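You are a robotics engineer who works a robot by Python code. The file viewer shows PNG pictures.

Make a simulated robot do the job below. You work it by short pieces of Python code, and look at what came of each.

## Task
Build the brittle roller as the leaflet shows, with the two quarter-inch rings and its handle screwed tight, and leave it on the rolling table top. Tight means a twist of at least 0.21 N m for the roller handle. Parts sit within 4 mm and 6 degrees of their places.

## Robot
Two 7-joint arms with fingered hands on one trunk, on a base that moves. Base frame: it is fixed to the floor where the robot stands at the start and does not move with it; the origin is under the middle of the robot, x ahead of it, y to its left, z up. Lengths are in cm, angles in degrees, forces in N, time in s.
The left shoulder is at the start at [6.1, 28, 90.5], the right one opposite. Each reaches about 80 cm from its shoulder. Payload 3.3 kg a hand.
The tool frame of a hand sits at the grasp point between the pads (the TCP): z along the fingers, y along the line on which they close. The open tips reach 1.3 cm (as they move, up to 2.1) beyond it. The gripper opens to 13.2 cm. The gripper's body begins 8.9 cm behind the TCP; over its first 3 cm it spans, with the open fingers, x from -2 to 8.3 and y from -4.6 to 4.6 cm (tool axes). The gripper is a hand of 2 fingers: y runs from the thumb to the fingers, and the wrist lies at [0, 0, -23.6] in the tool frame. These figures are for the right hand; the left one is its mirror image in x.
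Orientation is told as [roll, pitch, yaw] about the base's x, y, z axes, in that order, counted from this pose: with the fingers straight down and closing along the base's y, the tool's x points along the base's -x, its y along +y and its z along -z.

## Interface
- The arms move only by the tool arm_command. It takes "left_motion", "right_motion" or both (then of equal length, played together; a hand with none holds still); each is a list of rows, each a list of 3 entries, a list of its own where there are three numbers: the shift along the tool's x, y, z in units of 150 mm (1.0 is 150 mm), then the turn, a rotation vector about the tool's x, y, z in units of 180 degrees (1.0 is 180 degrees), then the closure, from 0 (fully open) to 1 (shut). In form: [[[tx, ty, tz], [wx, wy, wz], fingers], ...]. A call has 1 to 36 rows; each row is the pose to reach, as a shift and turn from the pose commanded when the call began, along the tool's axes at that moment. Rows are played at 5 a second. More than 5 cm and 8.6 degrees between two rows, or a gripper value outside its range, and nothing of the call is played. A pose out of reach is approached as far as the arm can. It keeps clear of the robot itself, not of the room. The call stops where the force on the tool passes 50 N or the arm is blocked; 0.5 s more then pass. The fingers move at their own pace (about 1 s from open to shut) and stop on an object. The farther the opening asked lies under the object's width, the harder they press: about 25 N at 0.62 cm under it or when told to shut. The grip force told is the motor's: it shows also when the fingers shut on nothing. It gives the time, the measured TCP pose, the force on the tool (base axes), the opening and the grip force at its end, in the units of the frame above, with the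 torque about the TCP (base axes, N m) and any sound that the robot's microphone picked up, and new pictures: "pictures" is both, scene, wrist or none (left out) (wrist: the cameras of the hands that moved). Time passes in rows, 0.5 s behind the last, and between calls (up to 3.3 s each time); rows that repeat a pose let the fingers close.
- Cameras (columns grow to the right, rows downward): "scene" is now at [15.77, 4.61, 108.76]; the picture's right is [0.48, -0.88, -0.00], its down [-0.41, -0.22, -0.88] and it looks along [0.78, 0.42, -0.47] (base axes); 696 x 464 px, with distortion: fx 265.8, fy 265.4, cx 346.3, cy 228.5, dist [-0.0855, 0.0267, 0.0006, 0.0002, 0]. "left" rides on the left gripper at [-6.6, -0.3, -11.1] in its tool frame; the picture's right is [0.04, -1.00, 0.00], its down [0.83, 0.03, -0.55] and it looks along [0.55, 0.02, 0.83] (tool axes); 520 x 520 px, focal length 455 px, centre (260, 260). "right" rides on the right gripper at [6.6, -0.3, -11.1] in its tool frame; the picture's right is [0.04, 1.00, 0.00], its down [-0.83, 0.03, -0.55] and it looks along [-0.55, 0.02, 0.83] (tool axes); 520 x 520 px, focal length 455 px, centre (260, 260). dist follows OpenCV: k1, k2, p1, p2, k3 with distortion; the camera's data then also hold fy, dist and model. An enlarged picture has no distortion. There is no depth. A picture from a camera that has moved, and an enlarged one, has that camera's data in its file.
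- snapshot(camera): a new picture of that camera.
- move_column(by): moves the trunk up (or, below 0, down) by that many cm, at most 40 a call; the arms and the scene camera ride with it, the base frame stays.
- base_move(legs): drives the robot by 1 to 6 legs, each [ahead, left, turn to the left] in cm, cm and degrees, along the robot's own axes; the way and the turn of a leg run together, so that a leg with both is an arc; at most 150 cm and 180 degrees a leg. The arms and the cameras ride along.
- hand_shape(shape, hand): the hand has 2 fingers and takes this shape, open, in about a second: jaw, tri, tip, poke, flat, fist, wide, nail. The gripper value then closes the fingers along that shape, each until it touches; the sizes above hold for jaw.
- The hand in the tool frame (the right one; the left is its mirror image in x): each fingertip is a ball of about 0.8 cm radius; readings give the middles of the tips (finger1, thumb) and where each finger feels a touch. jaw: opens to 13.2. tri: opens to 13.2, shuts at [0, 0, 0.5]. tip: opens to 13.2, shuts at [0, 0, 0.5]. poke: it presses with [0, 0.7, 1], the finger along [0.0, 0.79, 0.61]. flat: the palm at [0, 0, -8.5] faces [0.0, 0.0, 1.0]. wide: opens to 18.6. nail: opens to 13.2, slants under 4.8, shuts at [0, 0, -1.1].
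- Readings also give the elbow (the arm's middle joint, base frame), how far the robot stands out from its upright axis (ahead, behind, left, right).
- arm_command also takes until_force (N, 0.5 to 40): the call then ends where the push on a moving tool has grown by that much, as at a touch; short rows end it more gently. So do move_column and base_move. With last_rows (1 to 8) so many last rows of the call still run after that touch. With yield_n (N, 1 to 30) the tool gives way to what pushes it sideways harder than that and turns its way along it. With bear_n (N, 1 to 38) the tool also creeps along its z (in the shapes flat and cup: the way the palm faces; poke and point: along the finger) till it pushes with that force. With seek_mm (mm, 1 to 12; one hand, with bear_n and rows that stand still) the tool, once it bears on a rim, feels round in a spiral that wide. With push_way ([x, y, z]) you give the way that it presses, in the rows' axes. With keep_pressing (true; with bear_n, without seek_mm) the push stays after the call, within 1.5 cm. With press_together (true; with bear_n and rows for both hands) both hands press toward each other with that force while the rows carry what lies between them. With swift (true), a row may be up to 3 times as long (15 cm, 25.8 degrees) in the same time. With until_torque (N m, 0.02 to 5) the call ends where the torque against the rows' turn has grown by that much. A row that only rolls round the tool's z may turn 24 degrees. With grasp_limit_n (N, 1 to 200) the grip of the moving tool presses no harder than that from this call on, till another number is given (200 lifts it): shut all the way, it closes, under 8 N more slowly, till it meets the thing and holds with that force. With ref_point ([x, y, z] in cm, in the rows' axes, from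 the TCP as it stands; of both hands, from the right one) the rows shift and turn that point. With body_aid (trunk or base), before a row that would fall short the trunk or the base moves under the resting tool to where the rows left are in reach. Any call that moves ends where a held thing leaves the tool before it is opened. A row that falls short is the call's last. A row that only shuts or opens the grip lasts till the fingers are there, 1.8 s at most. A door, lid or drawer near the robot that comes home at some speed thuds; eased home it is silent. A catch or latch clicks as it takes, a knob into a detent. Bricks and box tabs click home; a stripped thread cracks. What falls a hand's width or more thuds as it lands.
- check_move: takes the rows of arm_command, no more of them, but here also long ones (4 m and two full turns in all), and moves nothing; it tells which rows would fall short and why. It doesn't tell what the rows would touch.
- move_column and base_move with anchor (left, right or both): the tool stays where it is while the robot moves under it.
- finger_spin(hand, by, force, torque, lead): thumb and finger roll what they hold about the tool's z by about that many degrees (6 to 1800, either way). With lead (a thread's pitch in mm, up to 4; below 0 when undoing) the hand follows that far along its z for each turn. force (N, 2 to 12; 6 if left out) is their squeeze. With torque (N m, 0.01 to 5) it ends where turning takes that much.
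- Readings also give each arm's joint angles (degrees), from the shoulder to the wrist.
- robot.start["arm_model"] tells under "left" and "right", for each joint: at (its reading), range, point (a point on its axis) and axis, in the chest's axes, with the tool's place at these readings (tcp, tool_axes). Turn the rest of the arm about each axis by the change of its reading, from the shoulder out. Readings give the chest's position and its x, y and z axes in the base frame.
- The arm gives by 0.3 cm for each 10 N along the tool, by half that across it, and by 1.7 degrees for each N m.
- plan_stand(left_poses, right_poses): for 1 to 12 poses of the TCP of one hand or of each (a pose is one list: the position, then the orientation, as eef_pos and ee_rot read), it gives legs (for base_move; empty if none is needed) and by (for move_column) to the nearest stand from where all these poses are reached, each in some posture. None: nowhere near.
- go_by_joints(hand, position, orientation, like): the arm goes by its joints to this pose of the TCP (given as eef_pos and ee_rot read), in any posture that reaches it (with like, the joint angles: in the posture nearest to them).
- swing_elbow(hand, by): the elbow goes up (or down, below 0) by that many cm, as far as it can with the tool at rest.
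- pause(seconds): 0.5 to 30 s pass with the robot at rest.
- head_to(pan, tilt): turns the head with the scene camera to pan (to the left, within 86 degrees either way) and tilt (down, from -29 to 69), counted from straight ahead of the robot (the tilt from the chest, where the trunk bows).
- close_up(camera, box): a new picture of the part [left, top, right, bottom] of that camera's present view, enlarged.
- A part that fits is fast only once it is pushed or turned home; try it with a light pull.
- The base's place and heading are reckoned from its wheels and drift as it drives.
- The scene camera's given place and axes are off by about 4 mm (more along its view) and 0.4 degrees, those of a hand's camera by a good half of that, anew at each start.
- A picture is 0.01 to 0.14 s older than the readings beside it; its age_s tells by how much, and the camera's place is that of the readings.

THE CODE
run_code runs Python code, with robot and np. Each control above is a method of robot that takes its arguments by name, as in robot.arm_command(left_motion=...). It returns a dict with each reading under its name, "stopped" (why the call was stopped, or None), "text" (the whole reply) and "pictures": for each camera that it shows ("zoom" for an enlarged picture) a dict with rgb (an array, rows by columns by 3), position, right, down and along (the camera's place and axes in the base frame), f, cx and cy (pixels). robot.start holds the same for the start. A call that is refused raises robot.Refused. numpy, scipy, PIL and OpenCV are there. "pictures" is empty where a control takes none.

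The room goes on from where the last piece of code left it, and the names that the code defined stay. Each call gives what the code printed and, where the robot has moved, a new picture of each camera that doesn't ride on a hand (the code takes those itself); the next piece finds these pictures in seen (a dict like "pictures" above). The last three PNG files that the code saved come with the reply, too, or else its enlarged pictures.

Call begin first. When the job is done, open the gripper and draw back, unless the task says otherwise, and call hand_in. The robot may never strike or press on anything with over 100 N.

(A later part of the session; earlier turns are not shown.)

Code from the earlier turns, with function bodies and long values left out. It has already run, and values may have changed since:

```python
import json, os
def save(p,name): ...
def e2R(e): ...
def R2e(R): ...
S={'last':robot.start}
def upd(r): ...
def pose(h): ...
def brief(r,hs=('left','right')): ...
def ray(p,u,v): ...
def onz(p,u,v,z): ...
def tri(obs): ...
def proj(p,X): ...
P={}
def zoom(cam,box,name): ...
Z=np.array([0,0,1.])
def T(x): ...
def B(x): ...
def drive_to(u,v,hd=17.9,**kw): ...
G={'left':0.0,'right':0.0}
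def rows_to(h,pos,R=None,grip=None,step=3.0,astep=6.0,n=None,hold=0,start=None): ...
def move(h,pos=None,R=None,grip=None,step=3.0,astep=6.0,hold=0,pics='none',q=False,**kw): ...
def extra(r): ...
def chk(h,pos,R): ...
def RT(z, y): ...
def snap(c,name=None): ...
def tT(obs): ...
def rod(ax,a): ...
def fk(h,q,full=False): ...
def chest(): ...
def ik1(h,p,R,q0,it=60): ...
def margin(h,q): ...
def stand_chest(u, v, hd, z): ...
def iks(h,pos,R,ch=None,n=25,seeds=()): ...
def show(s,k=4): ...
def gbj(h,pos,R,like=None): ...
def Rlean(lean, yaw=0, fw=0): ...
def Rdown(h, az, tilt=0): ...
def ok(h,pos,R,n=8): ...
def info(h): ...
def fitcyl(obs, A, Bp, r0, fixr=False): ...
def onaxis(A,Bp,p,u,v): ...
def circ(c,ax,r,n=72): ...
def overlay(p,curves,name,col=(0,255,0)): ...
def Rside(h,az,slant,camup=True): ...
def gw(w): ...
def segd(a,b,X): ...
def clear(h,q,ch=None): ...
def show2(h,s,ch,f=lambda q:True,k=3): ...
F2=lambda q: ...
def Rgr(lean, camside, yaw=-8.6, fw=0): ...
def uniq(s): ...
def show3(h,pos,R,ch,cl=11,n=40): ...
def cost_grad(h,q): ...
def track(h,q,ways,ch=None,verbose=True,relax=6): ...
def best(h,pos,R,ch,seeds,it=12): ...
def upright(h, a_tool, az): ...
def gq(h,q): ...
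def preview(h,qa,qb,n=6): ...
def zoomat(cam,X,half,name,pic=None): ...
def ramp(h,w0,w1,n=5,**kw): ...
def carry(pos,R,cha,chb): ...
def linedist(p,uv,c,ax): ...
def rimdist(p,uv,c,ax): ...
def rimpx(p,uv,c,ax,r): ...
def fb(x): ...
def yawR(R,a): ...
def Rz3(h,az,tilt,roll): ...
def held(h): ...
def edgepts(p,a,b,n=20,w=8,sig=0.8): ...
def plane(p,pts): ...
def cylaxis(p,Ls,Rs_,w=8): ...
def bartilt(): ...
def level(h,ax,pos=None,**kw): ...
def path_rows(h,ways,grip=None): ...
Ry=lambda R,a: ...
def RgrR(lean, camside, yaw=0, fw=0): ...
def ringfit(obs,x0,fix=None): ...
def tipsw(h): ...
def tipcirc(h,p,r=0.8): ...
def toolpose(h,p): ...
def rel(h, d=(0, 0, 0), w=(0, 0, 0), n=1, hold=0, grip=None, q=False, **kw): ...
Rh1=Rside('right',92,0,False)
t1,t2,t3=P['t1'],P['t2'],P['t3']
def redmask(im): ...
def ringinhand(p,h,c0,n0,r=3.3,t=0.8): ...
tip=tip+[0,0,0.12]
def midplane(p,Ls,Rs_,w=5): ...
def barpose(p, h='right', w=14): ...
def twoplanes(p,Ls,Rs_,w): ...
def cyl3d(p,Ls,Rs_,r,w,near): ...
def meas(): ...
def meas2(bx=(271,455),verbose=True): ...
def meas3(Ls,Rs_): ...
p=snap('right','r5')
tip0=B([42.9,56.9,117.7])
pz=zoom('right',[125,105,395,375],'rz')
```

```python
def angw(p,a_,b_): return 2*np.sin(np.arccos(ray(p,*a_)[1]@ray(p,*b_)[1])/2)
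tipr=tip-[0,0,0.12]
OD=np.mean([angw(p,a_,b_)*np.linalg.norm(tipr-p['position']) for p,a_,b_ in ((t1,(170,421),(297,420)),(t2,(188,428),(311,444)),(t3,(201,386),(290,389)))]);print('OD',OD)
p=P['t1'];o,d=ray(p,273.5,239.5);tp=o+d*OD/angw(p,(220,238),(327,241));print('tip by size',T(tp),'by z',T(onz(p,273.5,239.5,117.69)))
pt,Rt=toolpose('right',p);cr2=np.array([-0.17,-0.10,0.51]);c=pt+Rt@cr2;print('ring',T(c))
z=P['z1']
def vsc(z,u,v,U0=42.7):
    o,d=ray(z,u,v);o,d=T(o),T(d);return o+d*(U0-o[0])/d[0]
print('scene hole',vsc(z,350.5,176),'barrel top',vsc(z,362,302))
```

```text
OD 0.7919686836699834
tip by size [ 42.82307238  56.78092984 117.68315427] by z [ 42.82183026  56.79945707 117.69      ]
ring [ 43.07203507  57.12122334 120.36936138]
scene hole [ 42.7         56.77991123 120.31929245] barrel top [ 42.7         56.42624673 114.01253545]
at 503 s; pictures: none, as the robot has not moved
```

```python
rel('right',(-0.25,-0.34,-1.5),n=3,hold=2)
p=zoomat('right',tp+[0,0,0.3],60,'t4');pt,Rt=toolpose('right',p);c=pt+Rt@cr2
overlay(p,[circ(c-Z*0.4,Z,0.64),circ(c-Z*1.2,Z,0.39)],'o1');os.remove('t4.png')
```

```text
right at T [ 42.61  56.38 118.63] F [ 0.1  0.2 -0.3] mean [ 0.4  0.1 -0.8] T [-0.    0.02 -0.03] w 6.0 gf 12.3 stop None
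at 504 s; pictures: scene, o1.png
```

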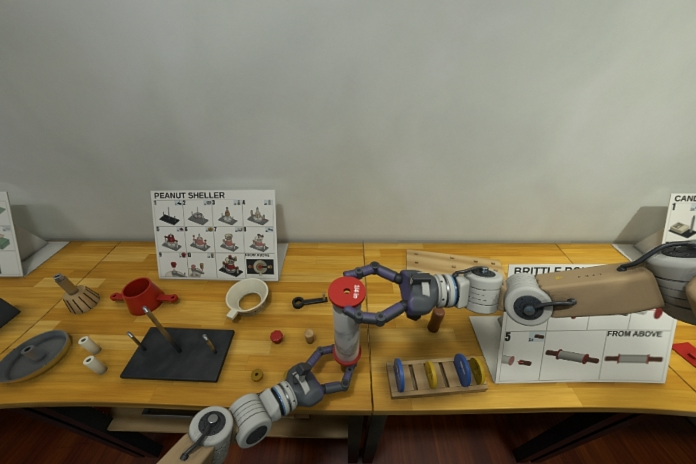

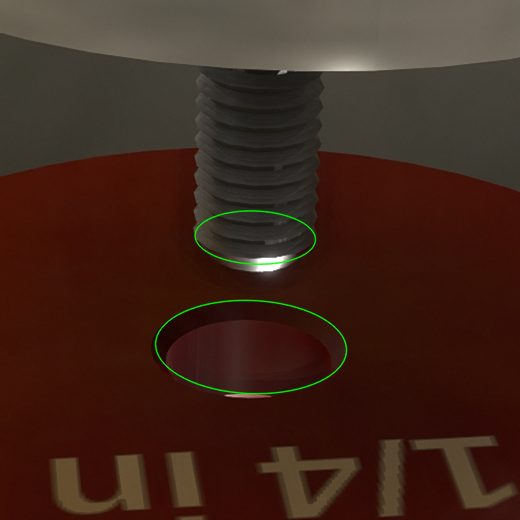

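```python
r=rel('right',(0,0,-3.6),n=18,until_force=2.5);print(T(r['left_contact_force']).round(1))
snap('right','g1');zoomat('scene',tp,39,'z1');
```

```text
right at T [ 42.8   56.23 115.6 ] F [-0.9 -0.   1.5] mean None T [-0.    0.09 -0.03] w 6.0 gf 12.2 stop stopped in row 18 (right hand): the force on the tool changed by as much as was asked; the commanded pose now lies on the row's line, as far along as the tool got
[-0.4  0.8 -2. ]
at 508 s; pictures: scene, g1.png, z1.png
```

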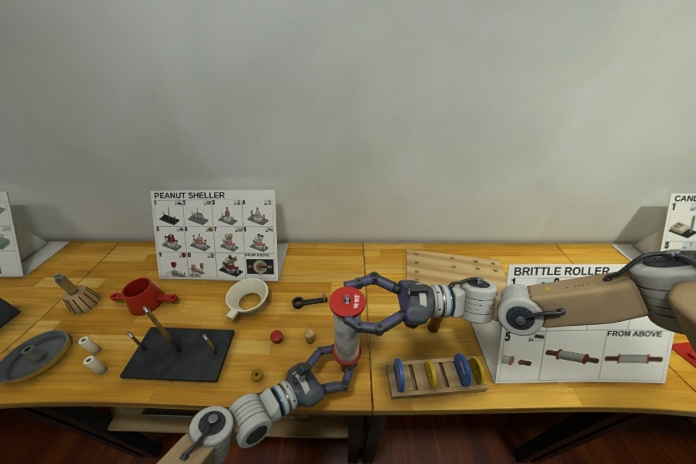

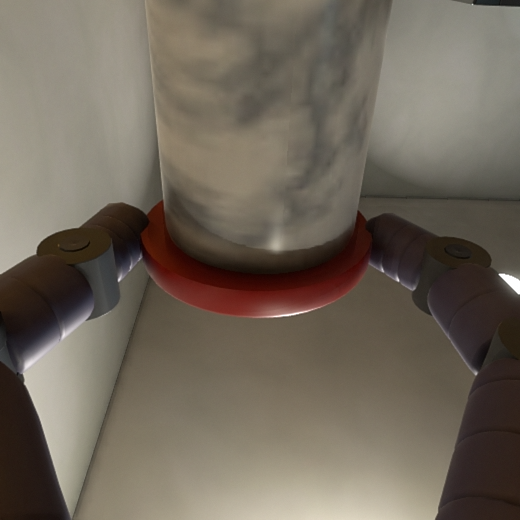

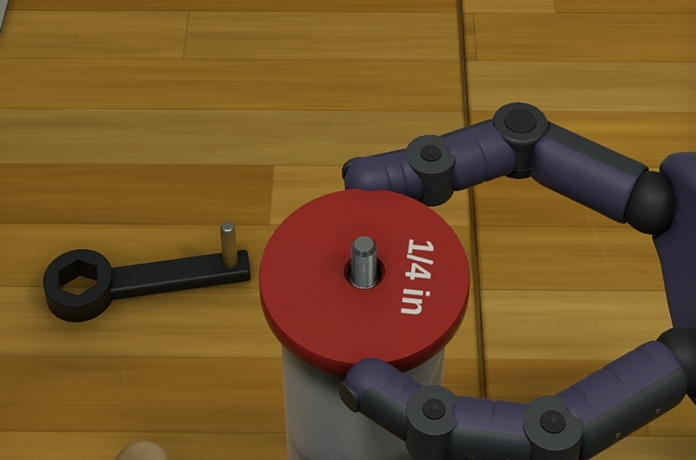

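```python
rel('right',(0,0,0.06),q=True)
ramp('right',6.0,8.6,7)
rel('right',(0,-2,3.5),n=4)
rel('right',(0,-7,2),n=4)
zoomat('scene',tp,39,'z1')
Rd=Rdown('right',90,0)
ways=[(B([50,39,117]),Rdown('right',90,40)),(B([55,33,108]),Rd),(B([55,33,102]),Rd)]
track('right',S['last']['right_joint angles'],ways+[(B([55,33,94.5]),Rd)])
for pos,R in ways:
    if not ok('right',pos,R): break
    move('right',pos,R,step=2.2,astep=5,grip=gw(6));info('right')
snap('right','h0');
```

```text
w 8.47 None
right at T [ 42.72  54.22 119.34] F [ 0.2 -1.1  0.1] mean None T [-0.02 -0.02  0.03] w 8.48 gf 0.0 stop None
right at T [ 42.75  47.22 121.19] F [-0.1 -0.8 -0.1] mean None T [-0.04  0.02  0.  ] w 8.45 gf 0.0 stop None
   [ 50.  39. 117.] m26 err0.0 cl 13.0 [ 95.  68. -93. 101. -58.  26. -32.] elbow [ 32.   8. 141.]
   [ 55.  33. 108.] m17 err0.0 cl 12.0 [ 106.   36. -126.   81.  -67.   17.  -30.] elbow [ 40.  21. 145.]
   [ 55.  33. 102.] m19 err0.0 cl 12.0 [  96.   35. -122.   76.  -63.   12.  -33.] elbow [ 40.  21. 141.]
   [55. 33. 94.] m22 err0.0 cl 12.0 [  83.   32. -118.   64.  -58.    8.  -38.] elbow [ 40.  23. 135.]
right at T [ 49.96  39.   117.1 ] err [-0.04  0.    0.1 ] aerr 0.2 F [ 0.  -0.3  0.1] w 5.95 gf 0.1 stop None
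   > right joints allow a turn about the tool's z of: [200.0, -150.0]
   q [107.4, 67.6, -110.8, 102.7, -49.6, 28.7, -29.3] elbow [ 31.6   7.9 143. ] chest z 139.91
right at T [ 55.08  33.11 107.98] err [ 0.08  0.11 -0.02] aerr 0.5 F [-0.8 -0.5  0. ] w 5.97 gf 0.3 stop None
   > right joints allow a turn about the tool's z of: [210.0, -150.0]
   q [105.2, 37.4, -122.7, 81.1, -68.6, 14.9, -31.1] elbow [ 39.2  20.8 145.2] chest z 140.02
right at T [ 54.99  32.99 102.06] err [-0.01 -0.01  0.06] aerr 0.4 F [ 0.4 -0.   0.5] w 5.97 gf 0.0 stop None
   > right joints allow a turn about the tool's z of: [210.0, -150.0]
   q [96.9, 36.2, -123.8, 76.5, -61.8, 12.1, -32.1] elbow [ 39.8  21.3 141.5] chest z 140.0
at 520 s; pictures: scene, z1.png, h0.png
```

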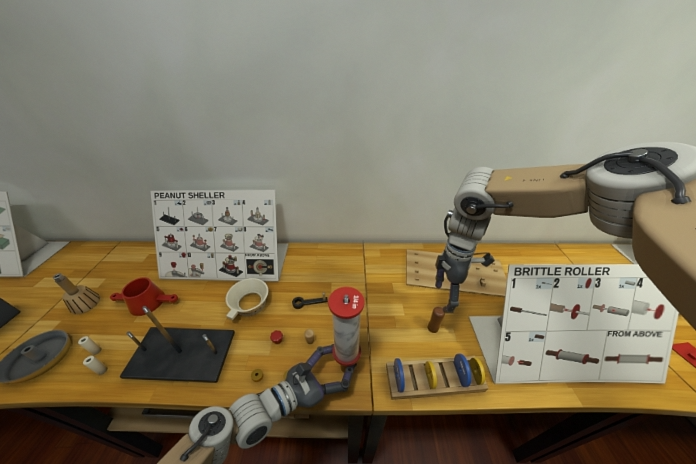

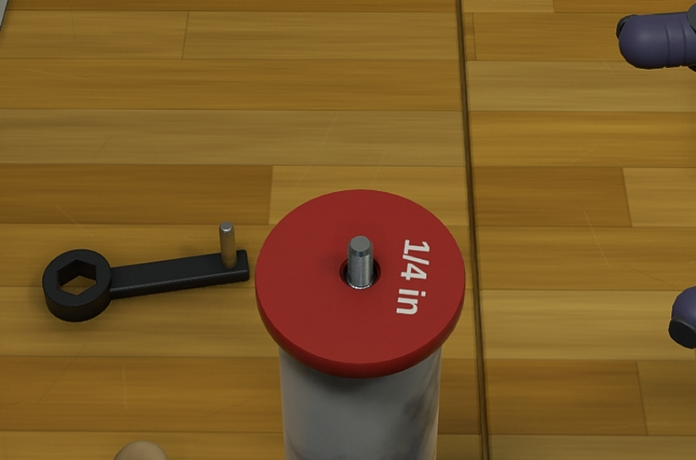

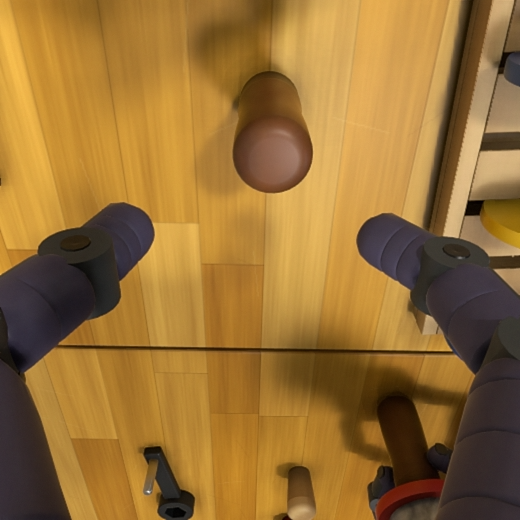

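```python
h0=P['h0'];cH=onz(h0,273,154,95.6);print(T(cH))
move('right',np.r_[cH[:2],99.3],Rd,step=1.2,hold=2)
def roll(h,ang,dz=0,step=20,hold=0,grip=None,q=True,**kw):
    n=int(np.ceil(abs(ang)/step));g=G[h] if grip is None else grip
    rows=[[[0,0,float(dz*i/n/15)],[0,0,float(ang*i/n/180)],float(g)] for i in range(1,n+1)];rows+=[rows[-1]]*hold
    r=upd(robot.arm_command(**{h+'_motion':rows},pictures='none',**kw));G[h]=g;return r
ims=[]
for i in range(3):
    if i: r=roll('right',90,hold=2)
    p=zoom('right',[190,110,330,250],'k%d'%i);ims.append(p);print(T(pose('right')[0]).round(2),S['last']['right_joint angles'])
```

```text
[54.43636476 32.92077261 95.6       ]
right at T [54.39 32.93 99.26] err [-0.04  0.01 -0.04] aerr 0.5 F [-0.3  0.4  0.3] w 5.97 gf 0.0 stop None
   > right joints allow a turn about the tool's z of: [220.0, -150.0]
[54.39 32.93 99.26] [93.0, 35.4, -124.1, 75.3, -59.3, 10.0, -32.3]
[54.31 32.88 99.3 ] [84.0, 38.4, -105.0, 71.5, -70.7, 1.3, 49.9]
[54.31 32.91 99.28] [80.7, 38.9, -97.2, 70.2, -75.3, -2.5, 137.4]
at 525 s; pictures: scene, k0.png, k1.png, k2.png
```

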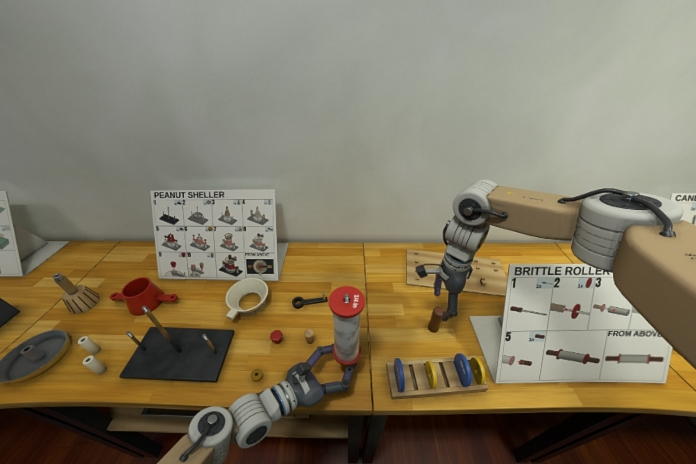

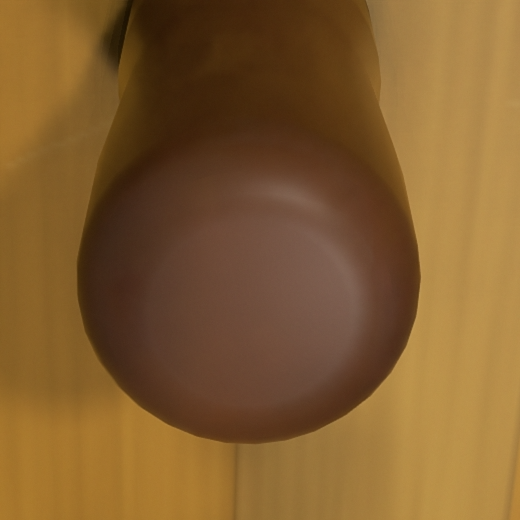

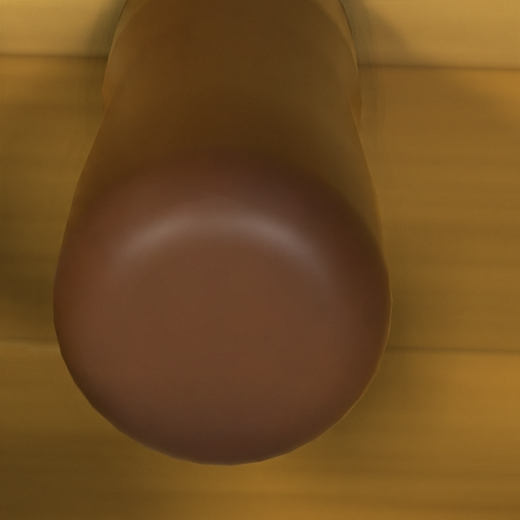

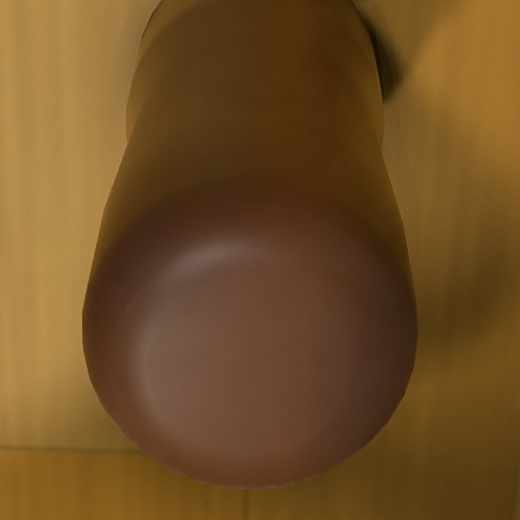

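```python
roll('right',-180,hold=1)
rel('right',(0,-0.245,0),hold=2)
zoom('right',[190,110,330,250],'k0')
r=rel('right',(0,0,-4.7),n=8,until_force=3)
snap('right','g0')
ramp('right',5.9,3.5,5,grasp_limit_n=16)
r=rel('right',grip=1.0,hold=4,grasp_limit_n=16);held('right');snap('right','g1')
```

```text
right at T [54.27 32.68 99.31] F [ 0.5  0.  -0.2] mean [0.  0.  0.1] T [-0.   -0.01 -0.02] w 5.97 gf 0.0 stop None
right at T [54.45 32.59 94.7 ] F [-0.5  0.2  0.5] mean None T [ 0.01 -0.03  0.  ] w 5.97 gf 0.1 stop None
w 3.39 None
right at T [54.45 32.6  94.71] F [ 0.3 -0.1  0.8] mean [ 0.1 -0.1  0.1] T [-0.05  0.01 -0.03] w 2.66 gf 15.9 stop None
   tips [[0.05, 2.17, 0.54], [-0.01, -2.02, 0.46]] touch [[0.0, 1.69, 0.51], [0.07, -1.49, 0.33]] T [-0.05  0.01 -0.03]
at 534 s; pictures: scene, k0.png, g0.png, g1.png
```

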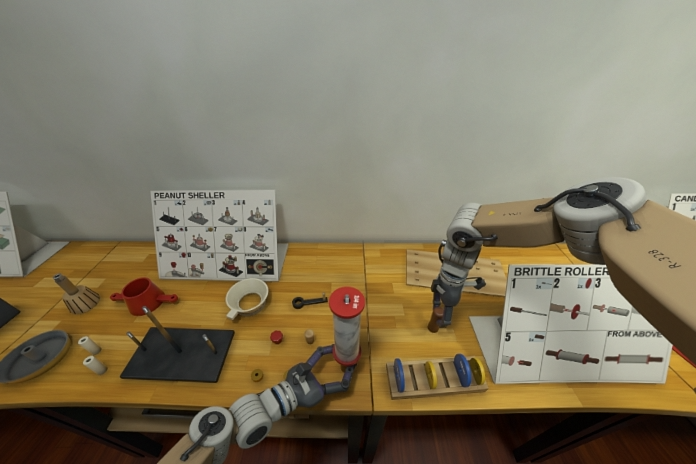

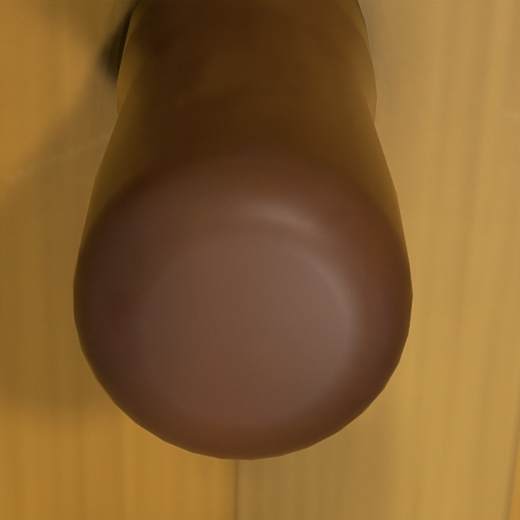

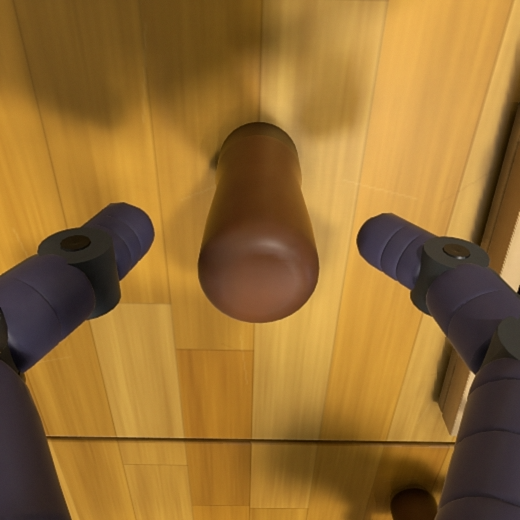

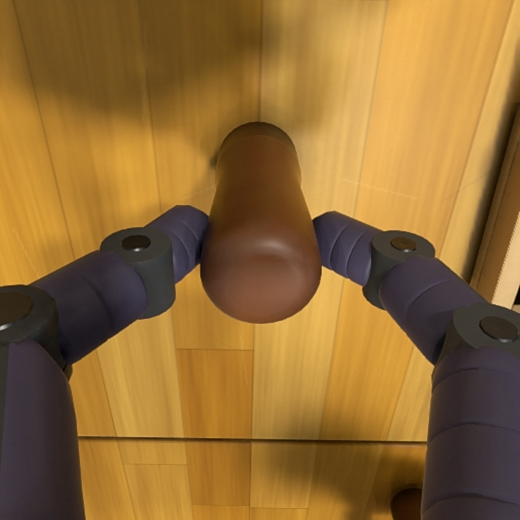

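```python
Rg_h2=pose('right')[1]
rel('right',(0,0,3),n=4,q=True)
for pos in ([54,34,111],[49,45,126],[42.75,56.6,126.2]):
    if not ok('right',B(pos),Rd): break
    move('right',B(pos),Rd,step=1.8);info('right')
upd(robot.pause(seconds=1));held('right')
snap('right','g1');zoom('right',[185,40,335,190],'z2');zoomat('scene',B([42.8,56.7,120]),39,'z1');
```

```text
right at T [ 54.11  34.   110.86] err [ 0.11 -0.   -0.14] aerr 0.4 F [-0.3  0.4 -0.3] w 2.65 gf 16.1 stop None
   > right joints allow a turn about the tool's z of: [200.0, -150.0]
   q [110.1, 37.5, -122.8, 85.4, -70.9, 17.1, -28.2] elbow [ 39.   20.4 147. ] chest z 139.91
right at T [ 48.92  45.01 126.02] err [-0.08  0.01  0.02] aerr 0.3 F [ 0.8  0.1 -0.3] w 2.65 gf 15.8 stop None
   > right joints allow a turn about the tool's z of: [180.0, -170.0]
   q [133.3, 19.1, -125.2, 89.8, -72.1, 40.1, -9.6] elbow [ 34.8  28.2 158.1] chest z 139.9
right at T [ 42.75  56.59 126.13] err [ 0.   -0.01 -0.07] aerr 0.3 F [-0.9 -0.5  0.3] w 2.65 gf 15.9 stop None
   > right joints allow a turn about the tool's z of: [170.0, -200.0]
   q [131.6, 3.2, -115.5, 87.0, -69.5, 42.3, 8.2] elbow [ 33.1  36.4 158.4] chest z 139.85
   tips [[0.05, 2.17, 0.54], [-0.01, -2.02, 0.46]] touch [[0.01, 1.68, 0.51], [0.03, -1.43, 0.45]] T [-0.02  0.02  0.03]
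at 544 s; pictures: scene, g1.png, z2.png, z1.png
```

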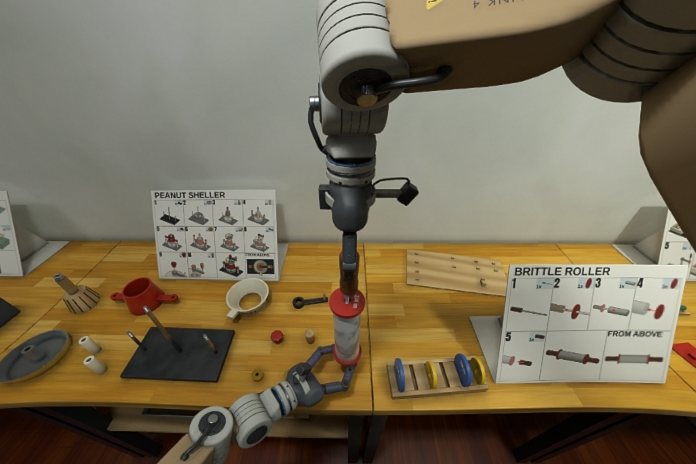

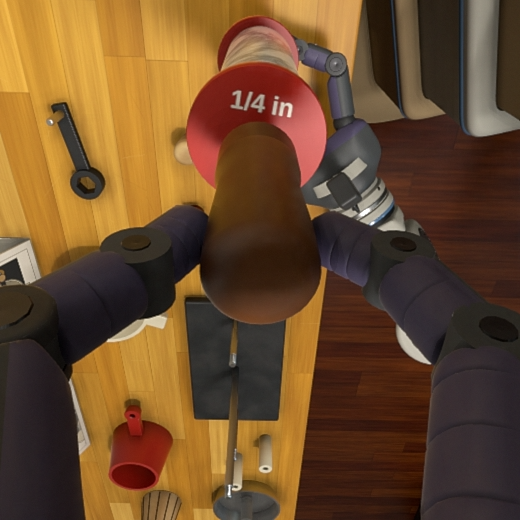

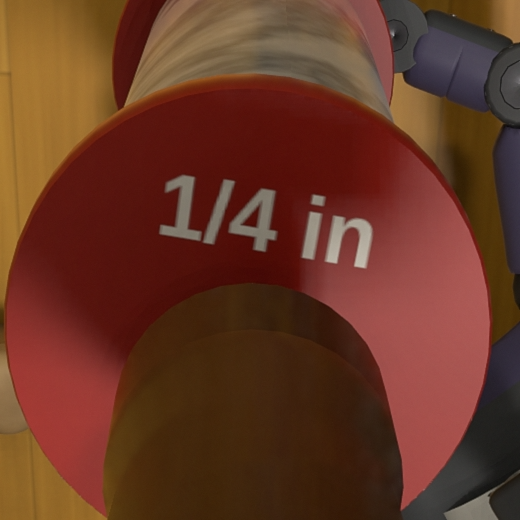

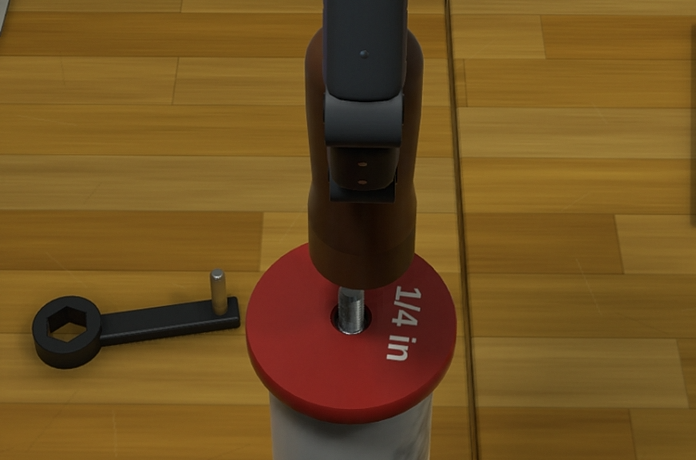

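```python
z2=P['z2'];pt,_=toolpose('right',z2)
print('ring',T(onz(z2,250,340,116.3)),'mouth',T(onz(z2,253,415,pt[2]-6.7)))
z=P['z1'];print('scene mouth',vsc(z,362,248),'top',vsc(z,364.5,70),'tip',vsc(z,351.5,295))
rel('right',(0.0,0.30,0),n=2,hold=2)
ZS=None
def zs(name):
    global ZS
    if ZS is None:
        u_,v_=proj(seen['scene'],B([42.8,56.7,120]));ZS=[int(round(u_-58.5)),int(round(v_-39)),int(round(u_+58.5)),int(round(v_+39))]
    return zoom('scene',ZS,name)
zs('s0')
roll('right',-85,hold=3);zs('s1');print(S['last']['right_joint angles'])
roll('right',-80,hold=3);zs('s2');print(S['last']['right_joint angles']);extra(S['last'])
```

```text
ring [ 42.8082257   57.09598858 116.3       ] mouth [ 42.76142665  56.90701841 119.50988194]
scene mouth [ 42.7         56.22965511 119.1330291 ] top [ 42.7         56.21296704 126.73697716] tip [ 42.7         56.54482041 116.82719983]
right at T [ 42.74  56.89 126.21] F [ 0.9  0.  -0.4] mean [-0.1 -0.3 -0.4] T [ 0.   -0.03 -0.02] w 2.65 gf 15.5 stop None
[139.0, -0.7, -128.4, 89.7, -51.2, 48.9, -68.6]
[141.4, -2.0, -132.7, 90.9, -44.2, 50.5, -144.9]
   > right joints allow a turn about the tool's z of: [330.0, -30.0]
at 548 s; pictures: scene, s0.png, s1.png, s2.png
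```

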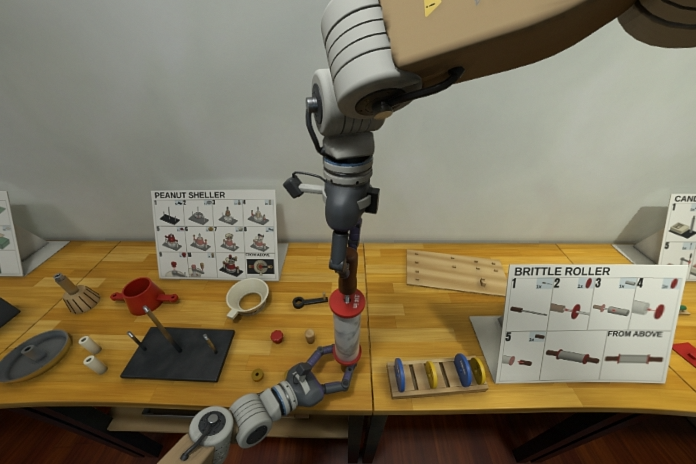

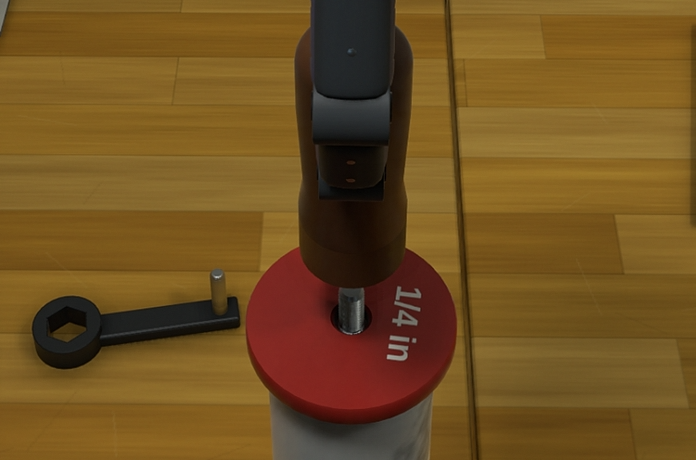

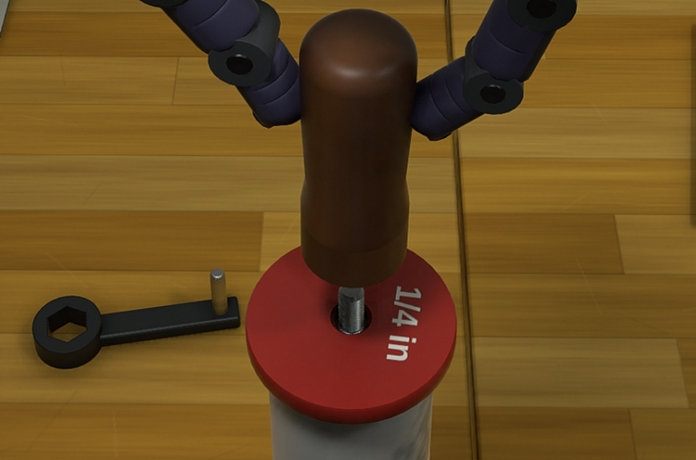

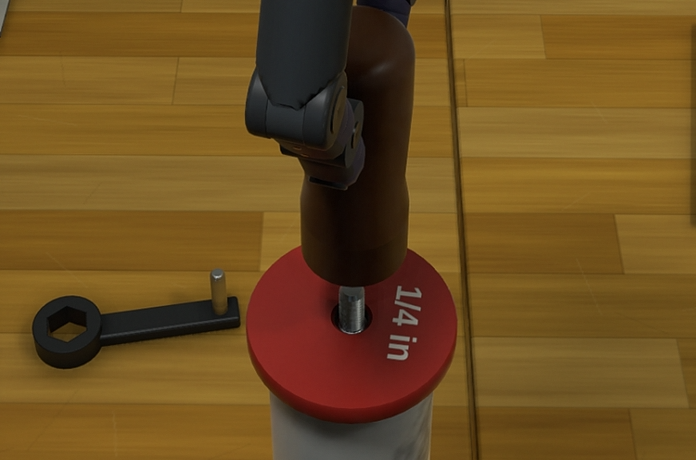

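```python
rel('right',(0.04,0.07,-0.8),n=2,hold=2)
zoom('right',[185,40,335,190],'z2')
r=rel('right',(0,0,-1.9),n=13,until_force=2.0);held('right')
zs('s0');snap('right','g1');
```

```text
right at T [ 42.73  56.97 125.48] F [0.4 0.3 0.4] mean [ 0.2 -0.  -0.7] T [-0.04  0.01 -0.01] w 2.66 gf 15.5 stop None
right at T [ 42.69  57.12 123.53] F [ 0.3 -0.8  0.3] mean None T [-0.02  0.03  0.01] w 2.66 gf 16.2 stop None
   tips [[0.05, 2.17, 0.54], [-0.01, -2.02, 0.46]] touch [[0.09, 1.74, 0.5], [0.03, -1.48, 0.41]] T [-0.02  0.03  0.01]
at 552 s; pictures: scene, z2.png, s0.png, g1.png
```

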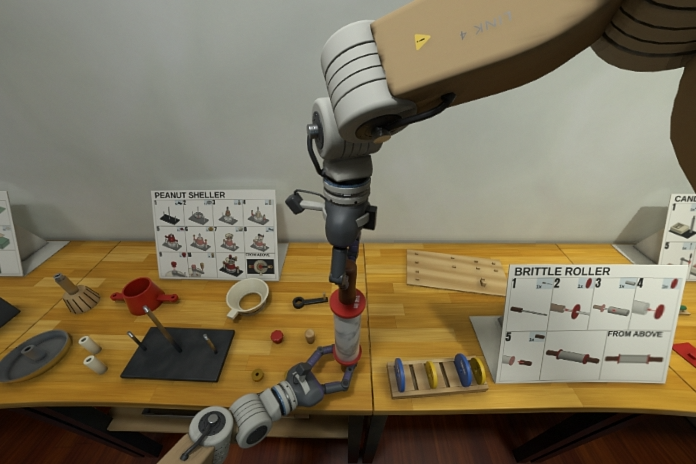

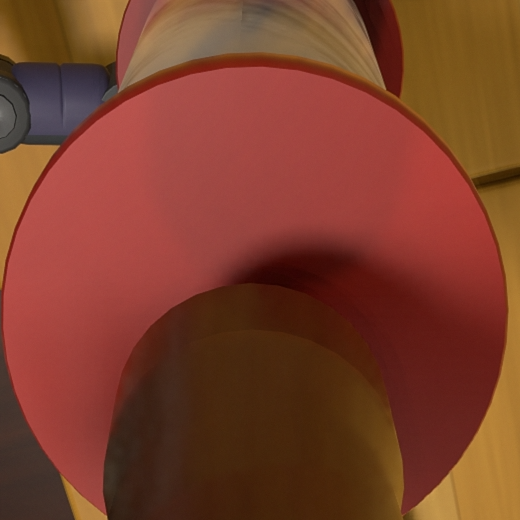

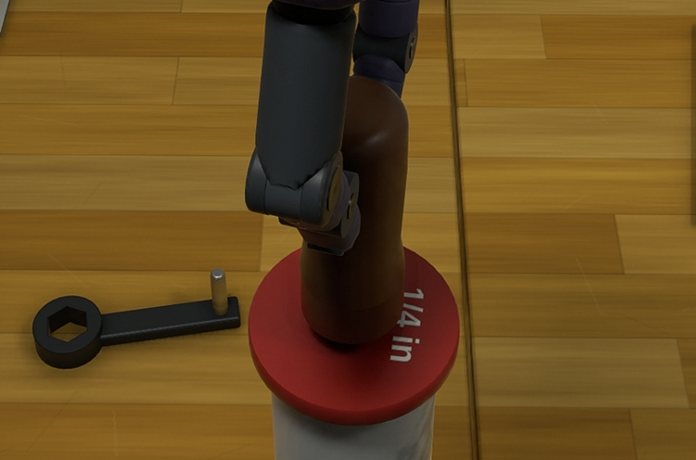

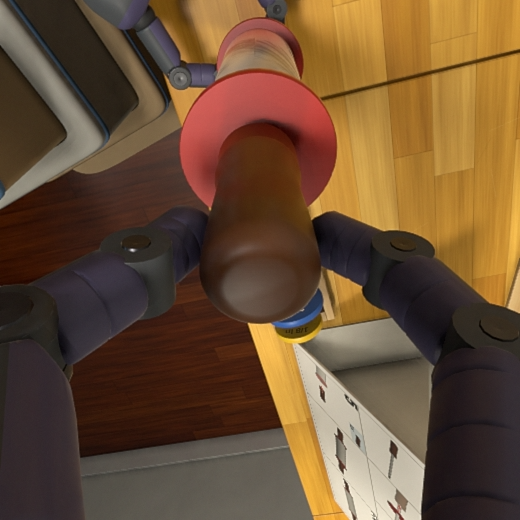

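```python
r=rel('right',(0,0,-0.5),n=5,until_force=2.0)
r=upd(robot.pause(seconds=0.8));print(T(r['right_mean force']).round(2),T(pose('right')[0]).round(2))
def st():
    r=S['last'];print('R',T(pose('right')[0]).round(2),'yaw',r['right_ee_rot'],'j7',r['right_joint angles'][6],'F',T(r['right_contact_force']).round(1),'Tq',T(r['right_ft_torque']).round(2),'| L F',T(r['left_contact_force']).round(1),'Tq',T(r['left_ft_torque']).round(2),'w',r['right_grip_width'],r['stopped']);extra(r)
zs('s0')
r=roll('right',120,step=12,bear_n=2.5,until_torque=0.15);st()
zs('s1');snap('left');
```

```text
right at T [ 42.62  57.02 123.18] F [-0.4 -0.6  0.9] mean None T [ 0.02 -0.03  0.01] w 2.69 gf 15.7 stop stopped in row 5 (right hand): the force on the tool changed by as much as was asked; the commanded pose now lies on the row's line, as far along as the tool got
[-0.04 -0.27  0.97] [ 42.62  57.01 123.18]
R [ 42.76  57.01 123.15] yaw [-0.3, 0.1, 153.0] j7 -36.1 F [0.5 0.2 1.1] Tq [-0.05  0.05  0.04] | L F [-0.5 -1.  -2.2] Tq [-0.04  0.   -0.05] w 2.69 None
   > right joints allow a turn about the tool's z of: [210.0, -160.0]
at 557 s; pictures: scene, s0.png, s1.png, left.png
```

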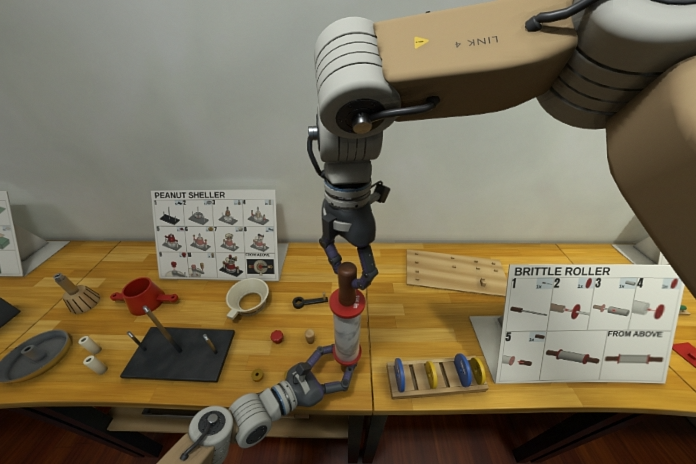

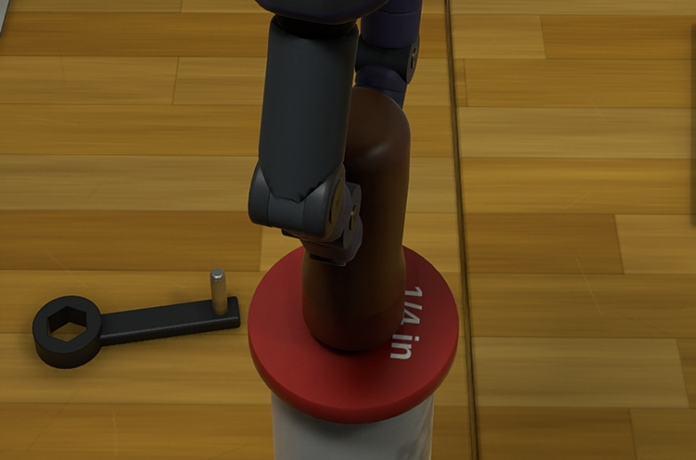

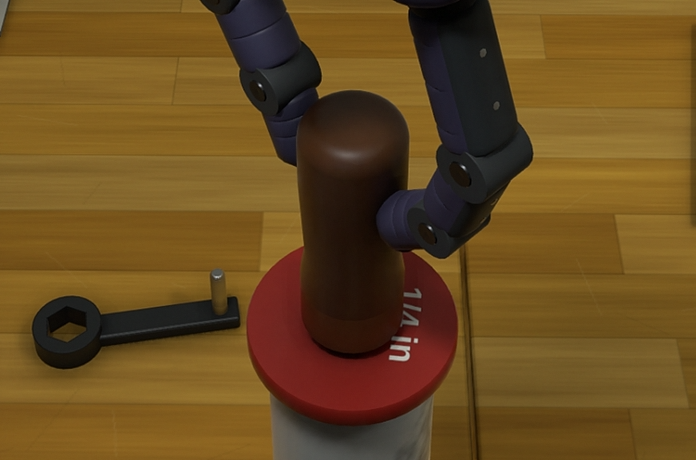

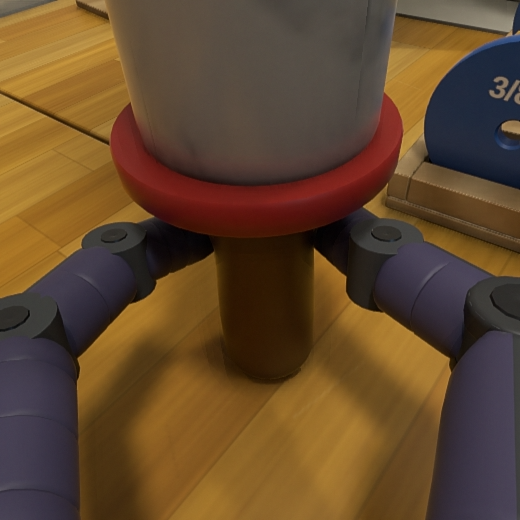

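```python
r=roll('right',195,step=12,bear_n=2.5,until_torque=0.15);st()
zs('s1');snap('left');snap('right');
```

```text
R [ 42.72  57.03 123.1 ] yaw [-0.1, 0.0, -42.1] j7 153.2 F [ 0.7 -0.8  0.8] Tq [ 0.02 -0.03  0.06] | L F [-0.3  0.4 -1.9] Tq [ 0.01 -0.03 -0.01] w 2.69 None
   > right joints allow a turn about the tool's z of: [10.0, -350.0]
at 561 s; pictures: scene, s1.png, left.png, right.png
```

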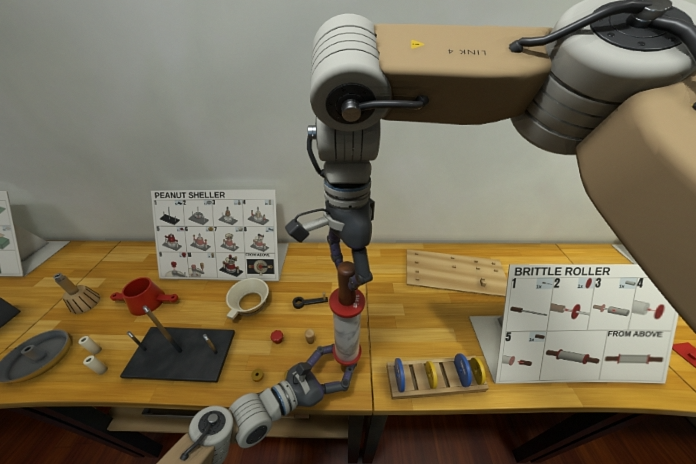

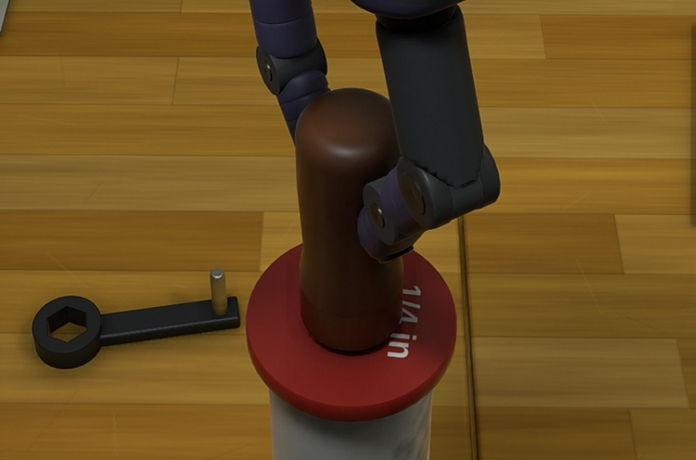

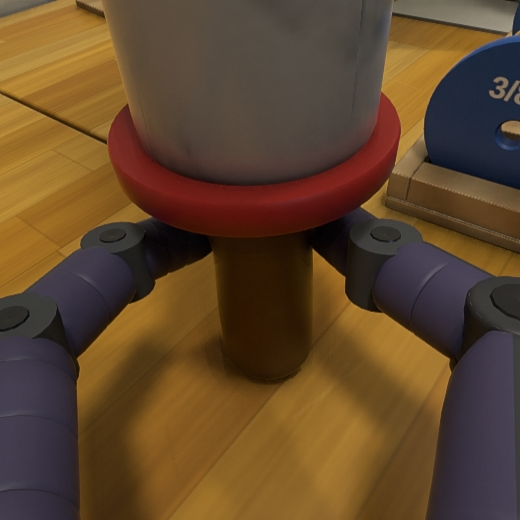

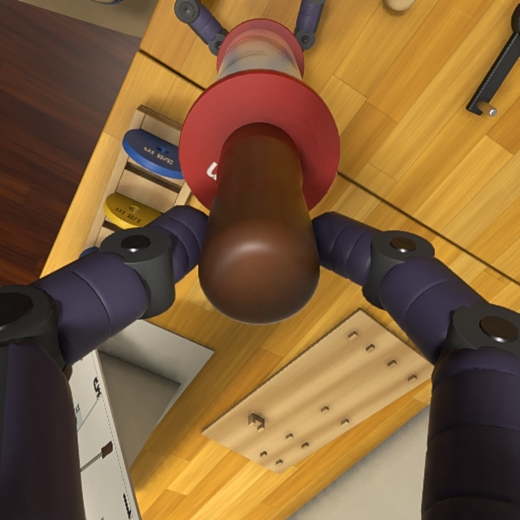

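```python
r=rel('right',(0,0,0.3),n=4,until_force=4,hold=0)
r=upd(robot.pause(seconds=0.8));print('pull',T(r['right_mean force']).round(2),T(r['left_mean force']).round(2))
r=rel('right',(0,0,-0.4),n=4,until_force=(1.5-T(r['right_mean force'])[2]) if T(r['right_mean force'])[2]<0 else 1.5)
r=upd(robot.pause(seconds=0.6));print(T(r['right_mean force']).round(2),T(r['left_mean force']).round(2))
def regrip(back=315,force=16):
    ramp('right',2.6,5.4,4)
    r=roll('right',-back,step=22,hold=1)
    ramp('right',5.4,3.5,3,grasp_limit_n=force)
    r=rel('right',grip=1.0,hold=3,grasp_limit_n=force,q=True);held('right');st()
regrip();zs('s0');snap('right');
```

```text
right at T [ 42.67  57.05 123.13] F [ 0.   0.4 -2.4] mean None T [ 0.03 -0.03  0.01] w 2.73 gf 16.1 stop stopped in row 4 (right hand): the force on the tool changed by as much as was asked; the commanded pose now lies on the row's line, as far along as the tool got
pull [ 0.08  0.19 -2.52] [-0.09 -0.22 -1.48]
right at T [ 42.59  57.09 122.94] F [0.2 0.6 1.3] mean None T [ 0.04 -0.01 -0.02] w 2.72 gf 15.7 stop stopped in row 4 (right hand): the force on the tool changed by as much as was asked; the commanded pose now lies on the row's line, as far along as the tool got
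[ 0.13 -0.04  1.11] [-0.19 -0.39 -1.67]
w 5.31 None
w 3.54 None
   tips [[0.01, 2.05, 0.54], [-0.04, -2.15, 0.42]] touch [[0.0, 1.55, 0.47], [0.0, -1.48, 0.39]] T [-0.02 -0.   -0.02]
R [ 42.71  57.16 122.91] yaw [-0.1, -0.3, -87.3] j7 -143.8 F [0.5 0.7 0.1] Tq [-0.02 -0.   -0.02] | L F [-1.4  0.3 -1.2] Tq [-0.06 -0.01  0.02] w 2.72 None
   > right joints allow a turn about the tool's z of: [330.0, -40.0]
at 574 s; pictures: scene, s0.png, right.png
```

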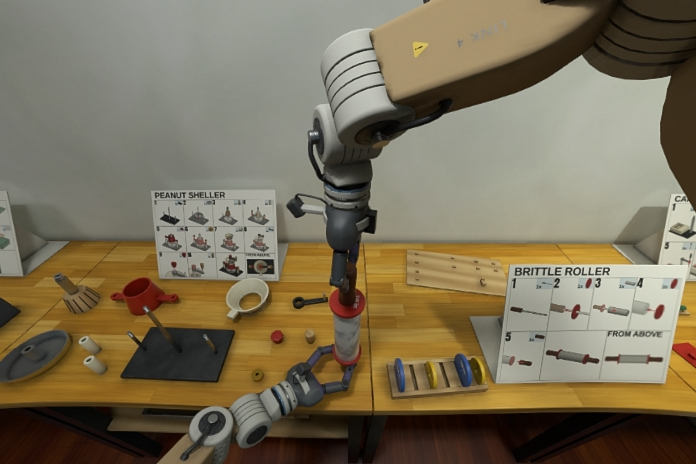

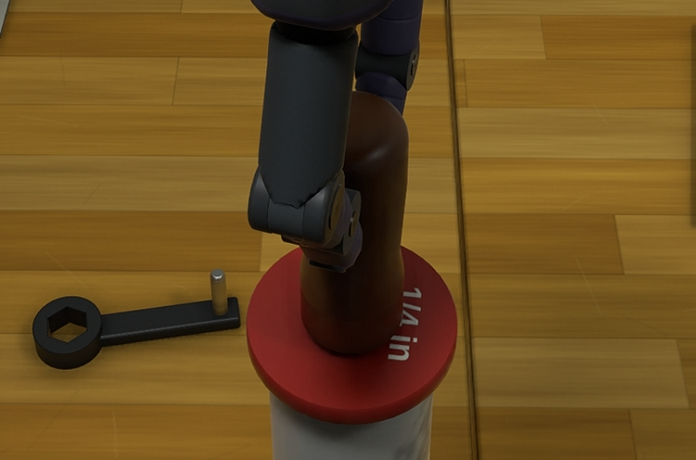

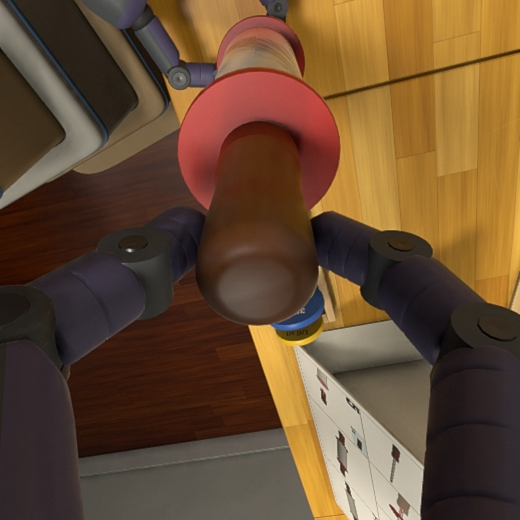

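```python
r=roll('right',315,step=10,bear_n=2.0,until_torque=0.14);st()
zs('s1');snap('left');
```

```text
R [ 42.7   56.92 122.8 ] yaw [0.1, 0.3, -42.0] j7 153.7 F [0.1 0.4 1.2] Tq [ 0.02 -0.04  0.04] | L F [ 0.  -0.5 -2.5] Tq [ 0.01 -0.03 -0.03] w 2.7 None
   > right joints allow a turn about the tool's z of: [10.0, -350.0]
at 581 s; pictures: scene, s1.png, left.png
```

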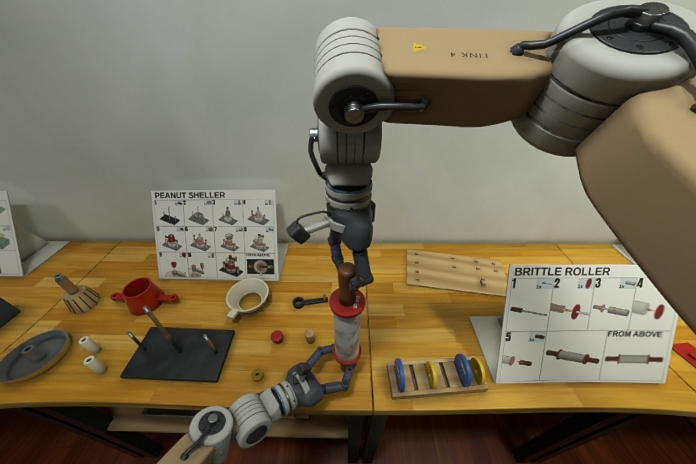

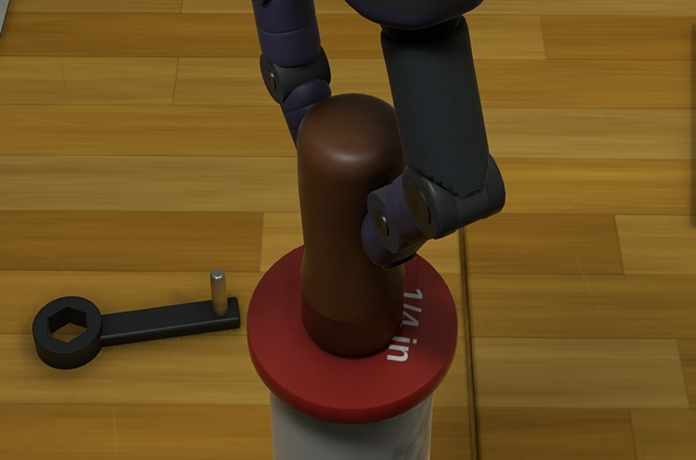

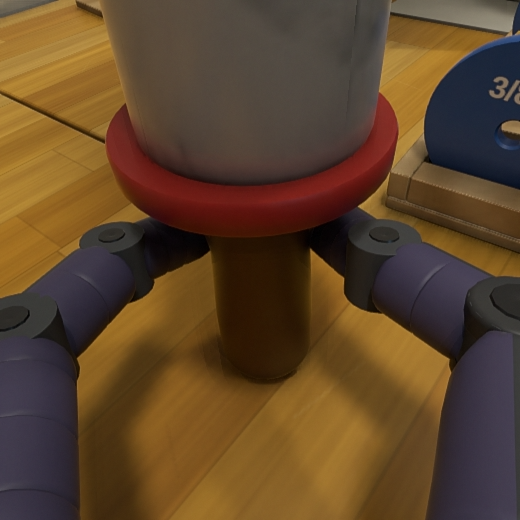

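```python
regrip(force=200)
r=roll('right',160,step=6,bear_n=2.0,until_torque=0.14);st()
if r['stopped'] is None:
    r=roll('right',150,step=6,bear_n=2.0,until_torque=0.14);st()
zs('s1');snap('left');
```

```text
w 5.24 None
w 3.31 None
   tips [[0.02, 2.25, 0.4], [-0.02, -2.01, 0.4]] touch [[0.09, 1.69, 0.47], [0.12, -1.43, 0.44]] T [-0.02 -0.04 -0.03]
R [ 42.75  56.93 122.5 ] yaw [-0.1, -0.1, -87.2] j7 -142.8 F [-0.1  0.   0.4] Tq [-0.02 -0.04 -0.03] | L F [ 0.3  0.4 -1.2] Tq [-0.01 -0.05  0.05] w 2.83 None
   > right joints allow a turn about the tool's z of: [330.0, -40.0]
R [ 42.78  56.91 122.58] yaw [0.3, 0.0, 113.1] j7 0.9 F [-0.5  0.1  1.3] Tq [0.02 0.02 0.04] | L F [-1.6 -0.6 -1.3] Tq [ 0.04 -0.   -0.05] w 2.84 None
   > right joints allow a turn about the tool's z of: [170.0, -200.0]
R [ 42.79  56.91 122.51] yaw [0.1, 0.2, -37.0] j7 148.7 F [-0.1 -0.9  0.9] Tq [-0.01 -0.01  0.03] | L F [-0.6  1.3 -0.6] Tq [-0.01  0.03 -0.08] w 2.84 None
   > right joints allow a turn about the tool's z of: [20.0, -350.0]
at 601 s; pictures: scene, s1.png, left.png
```

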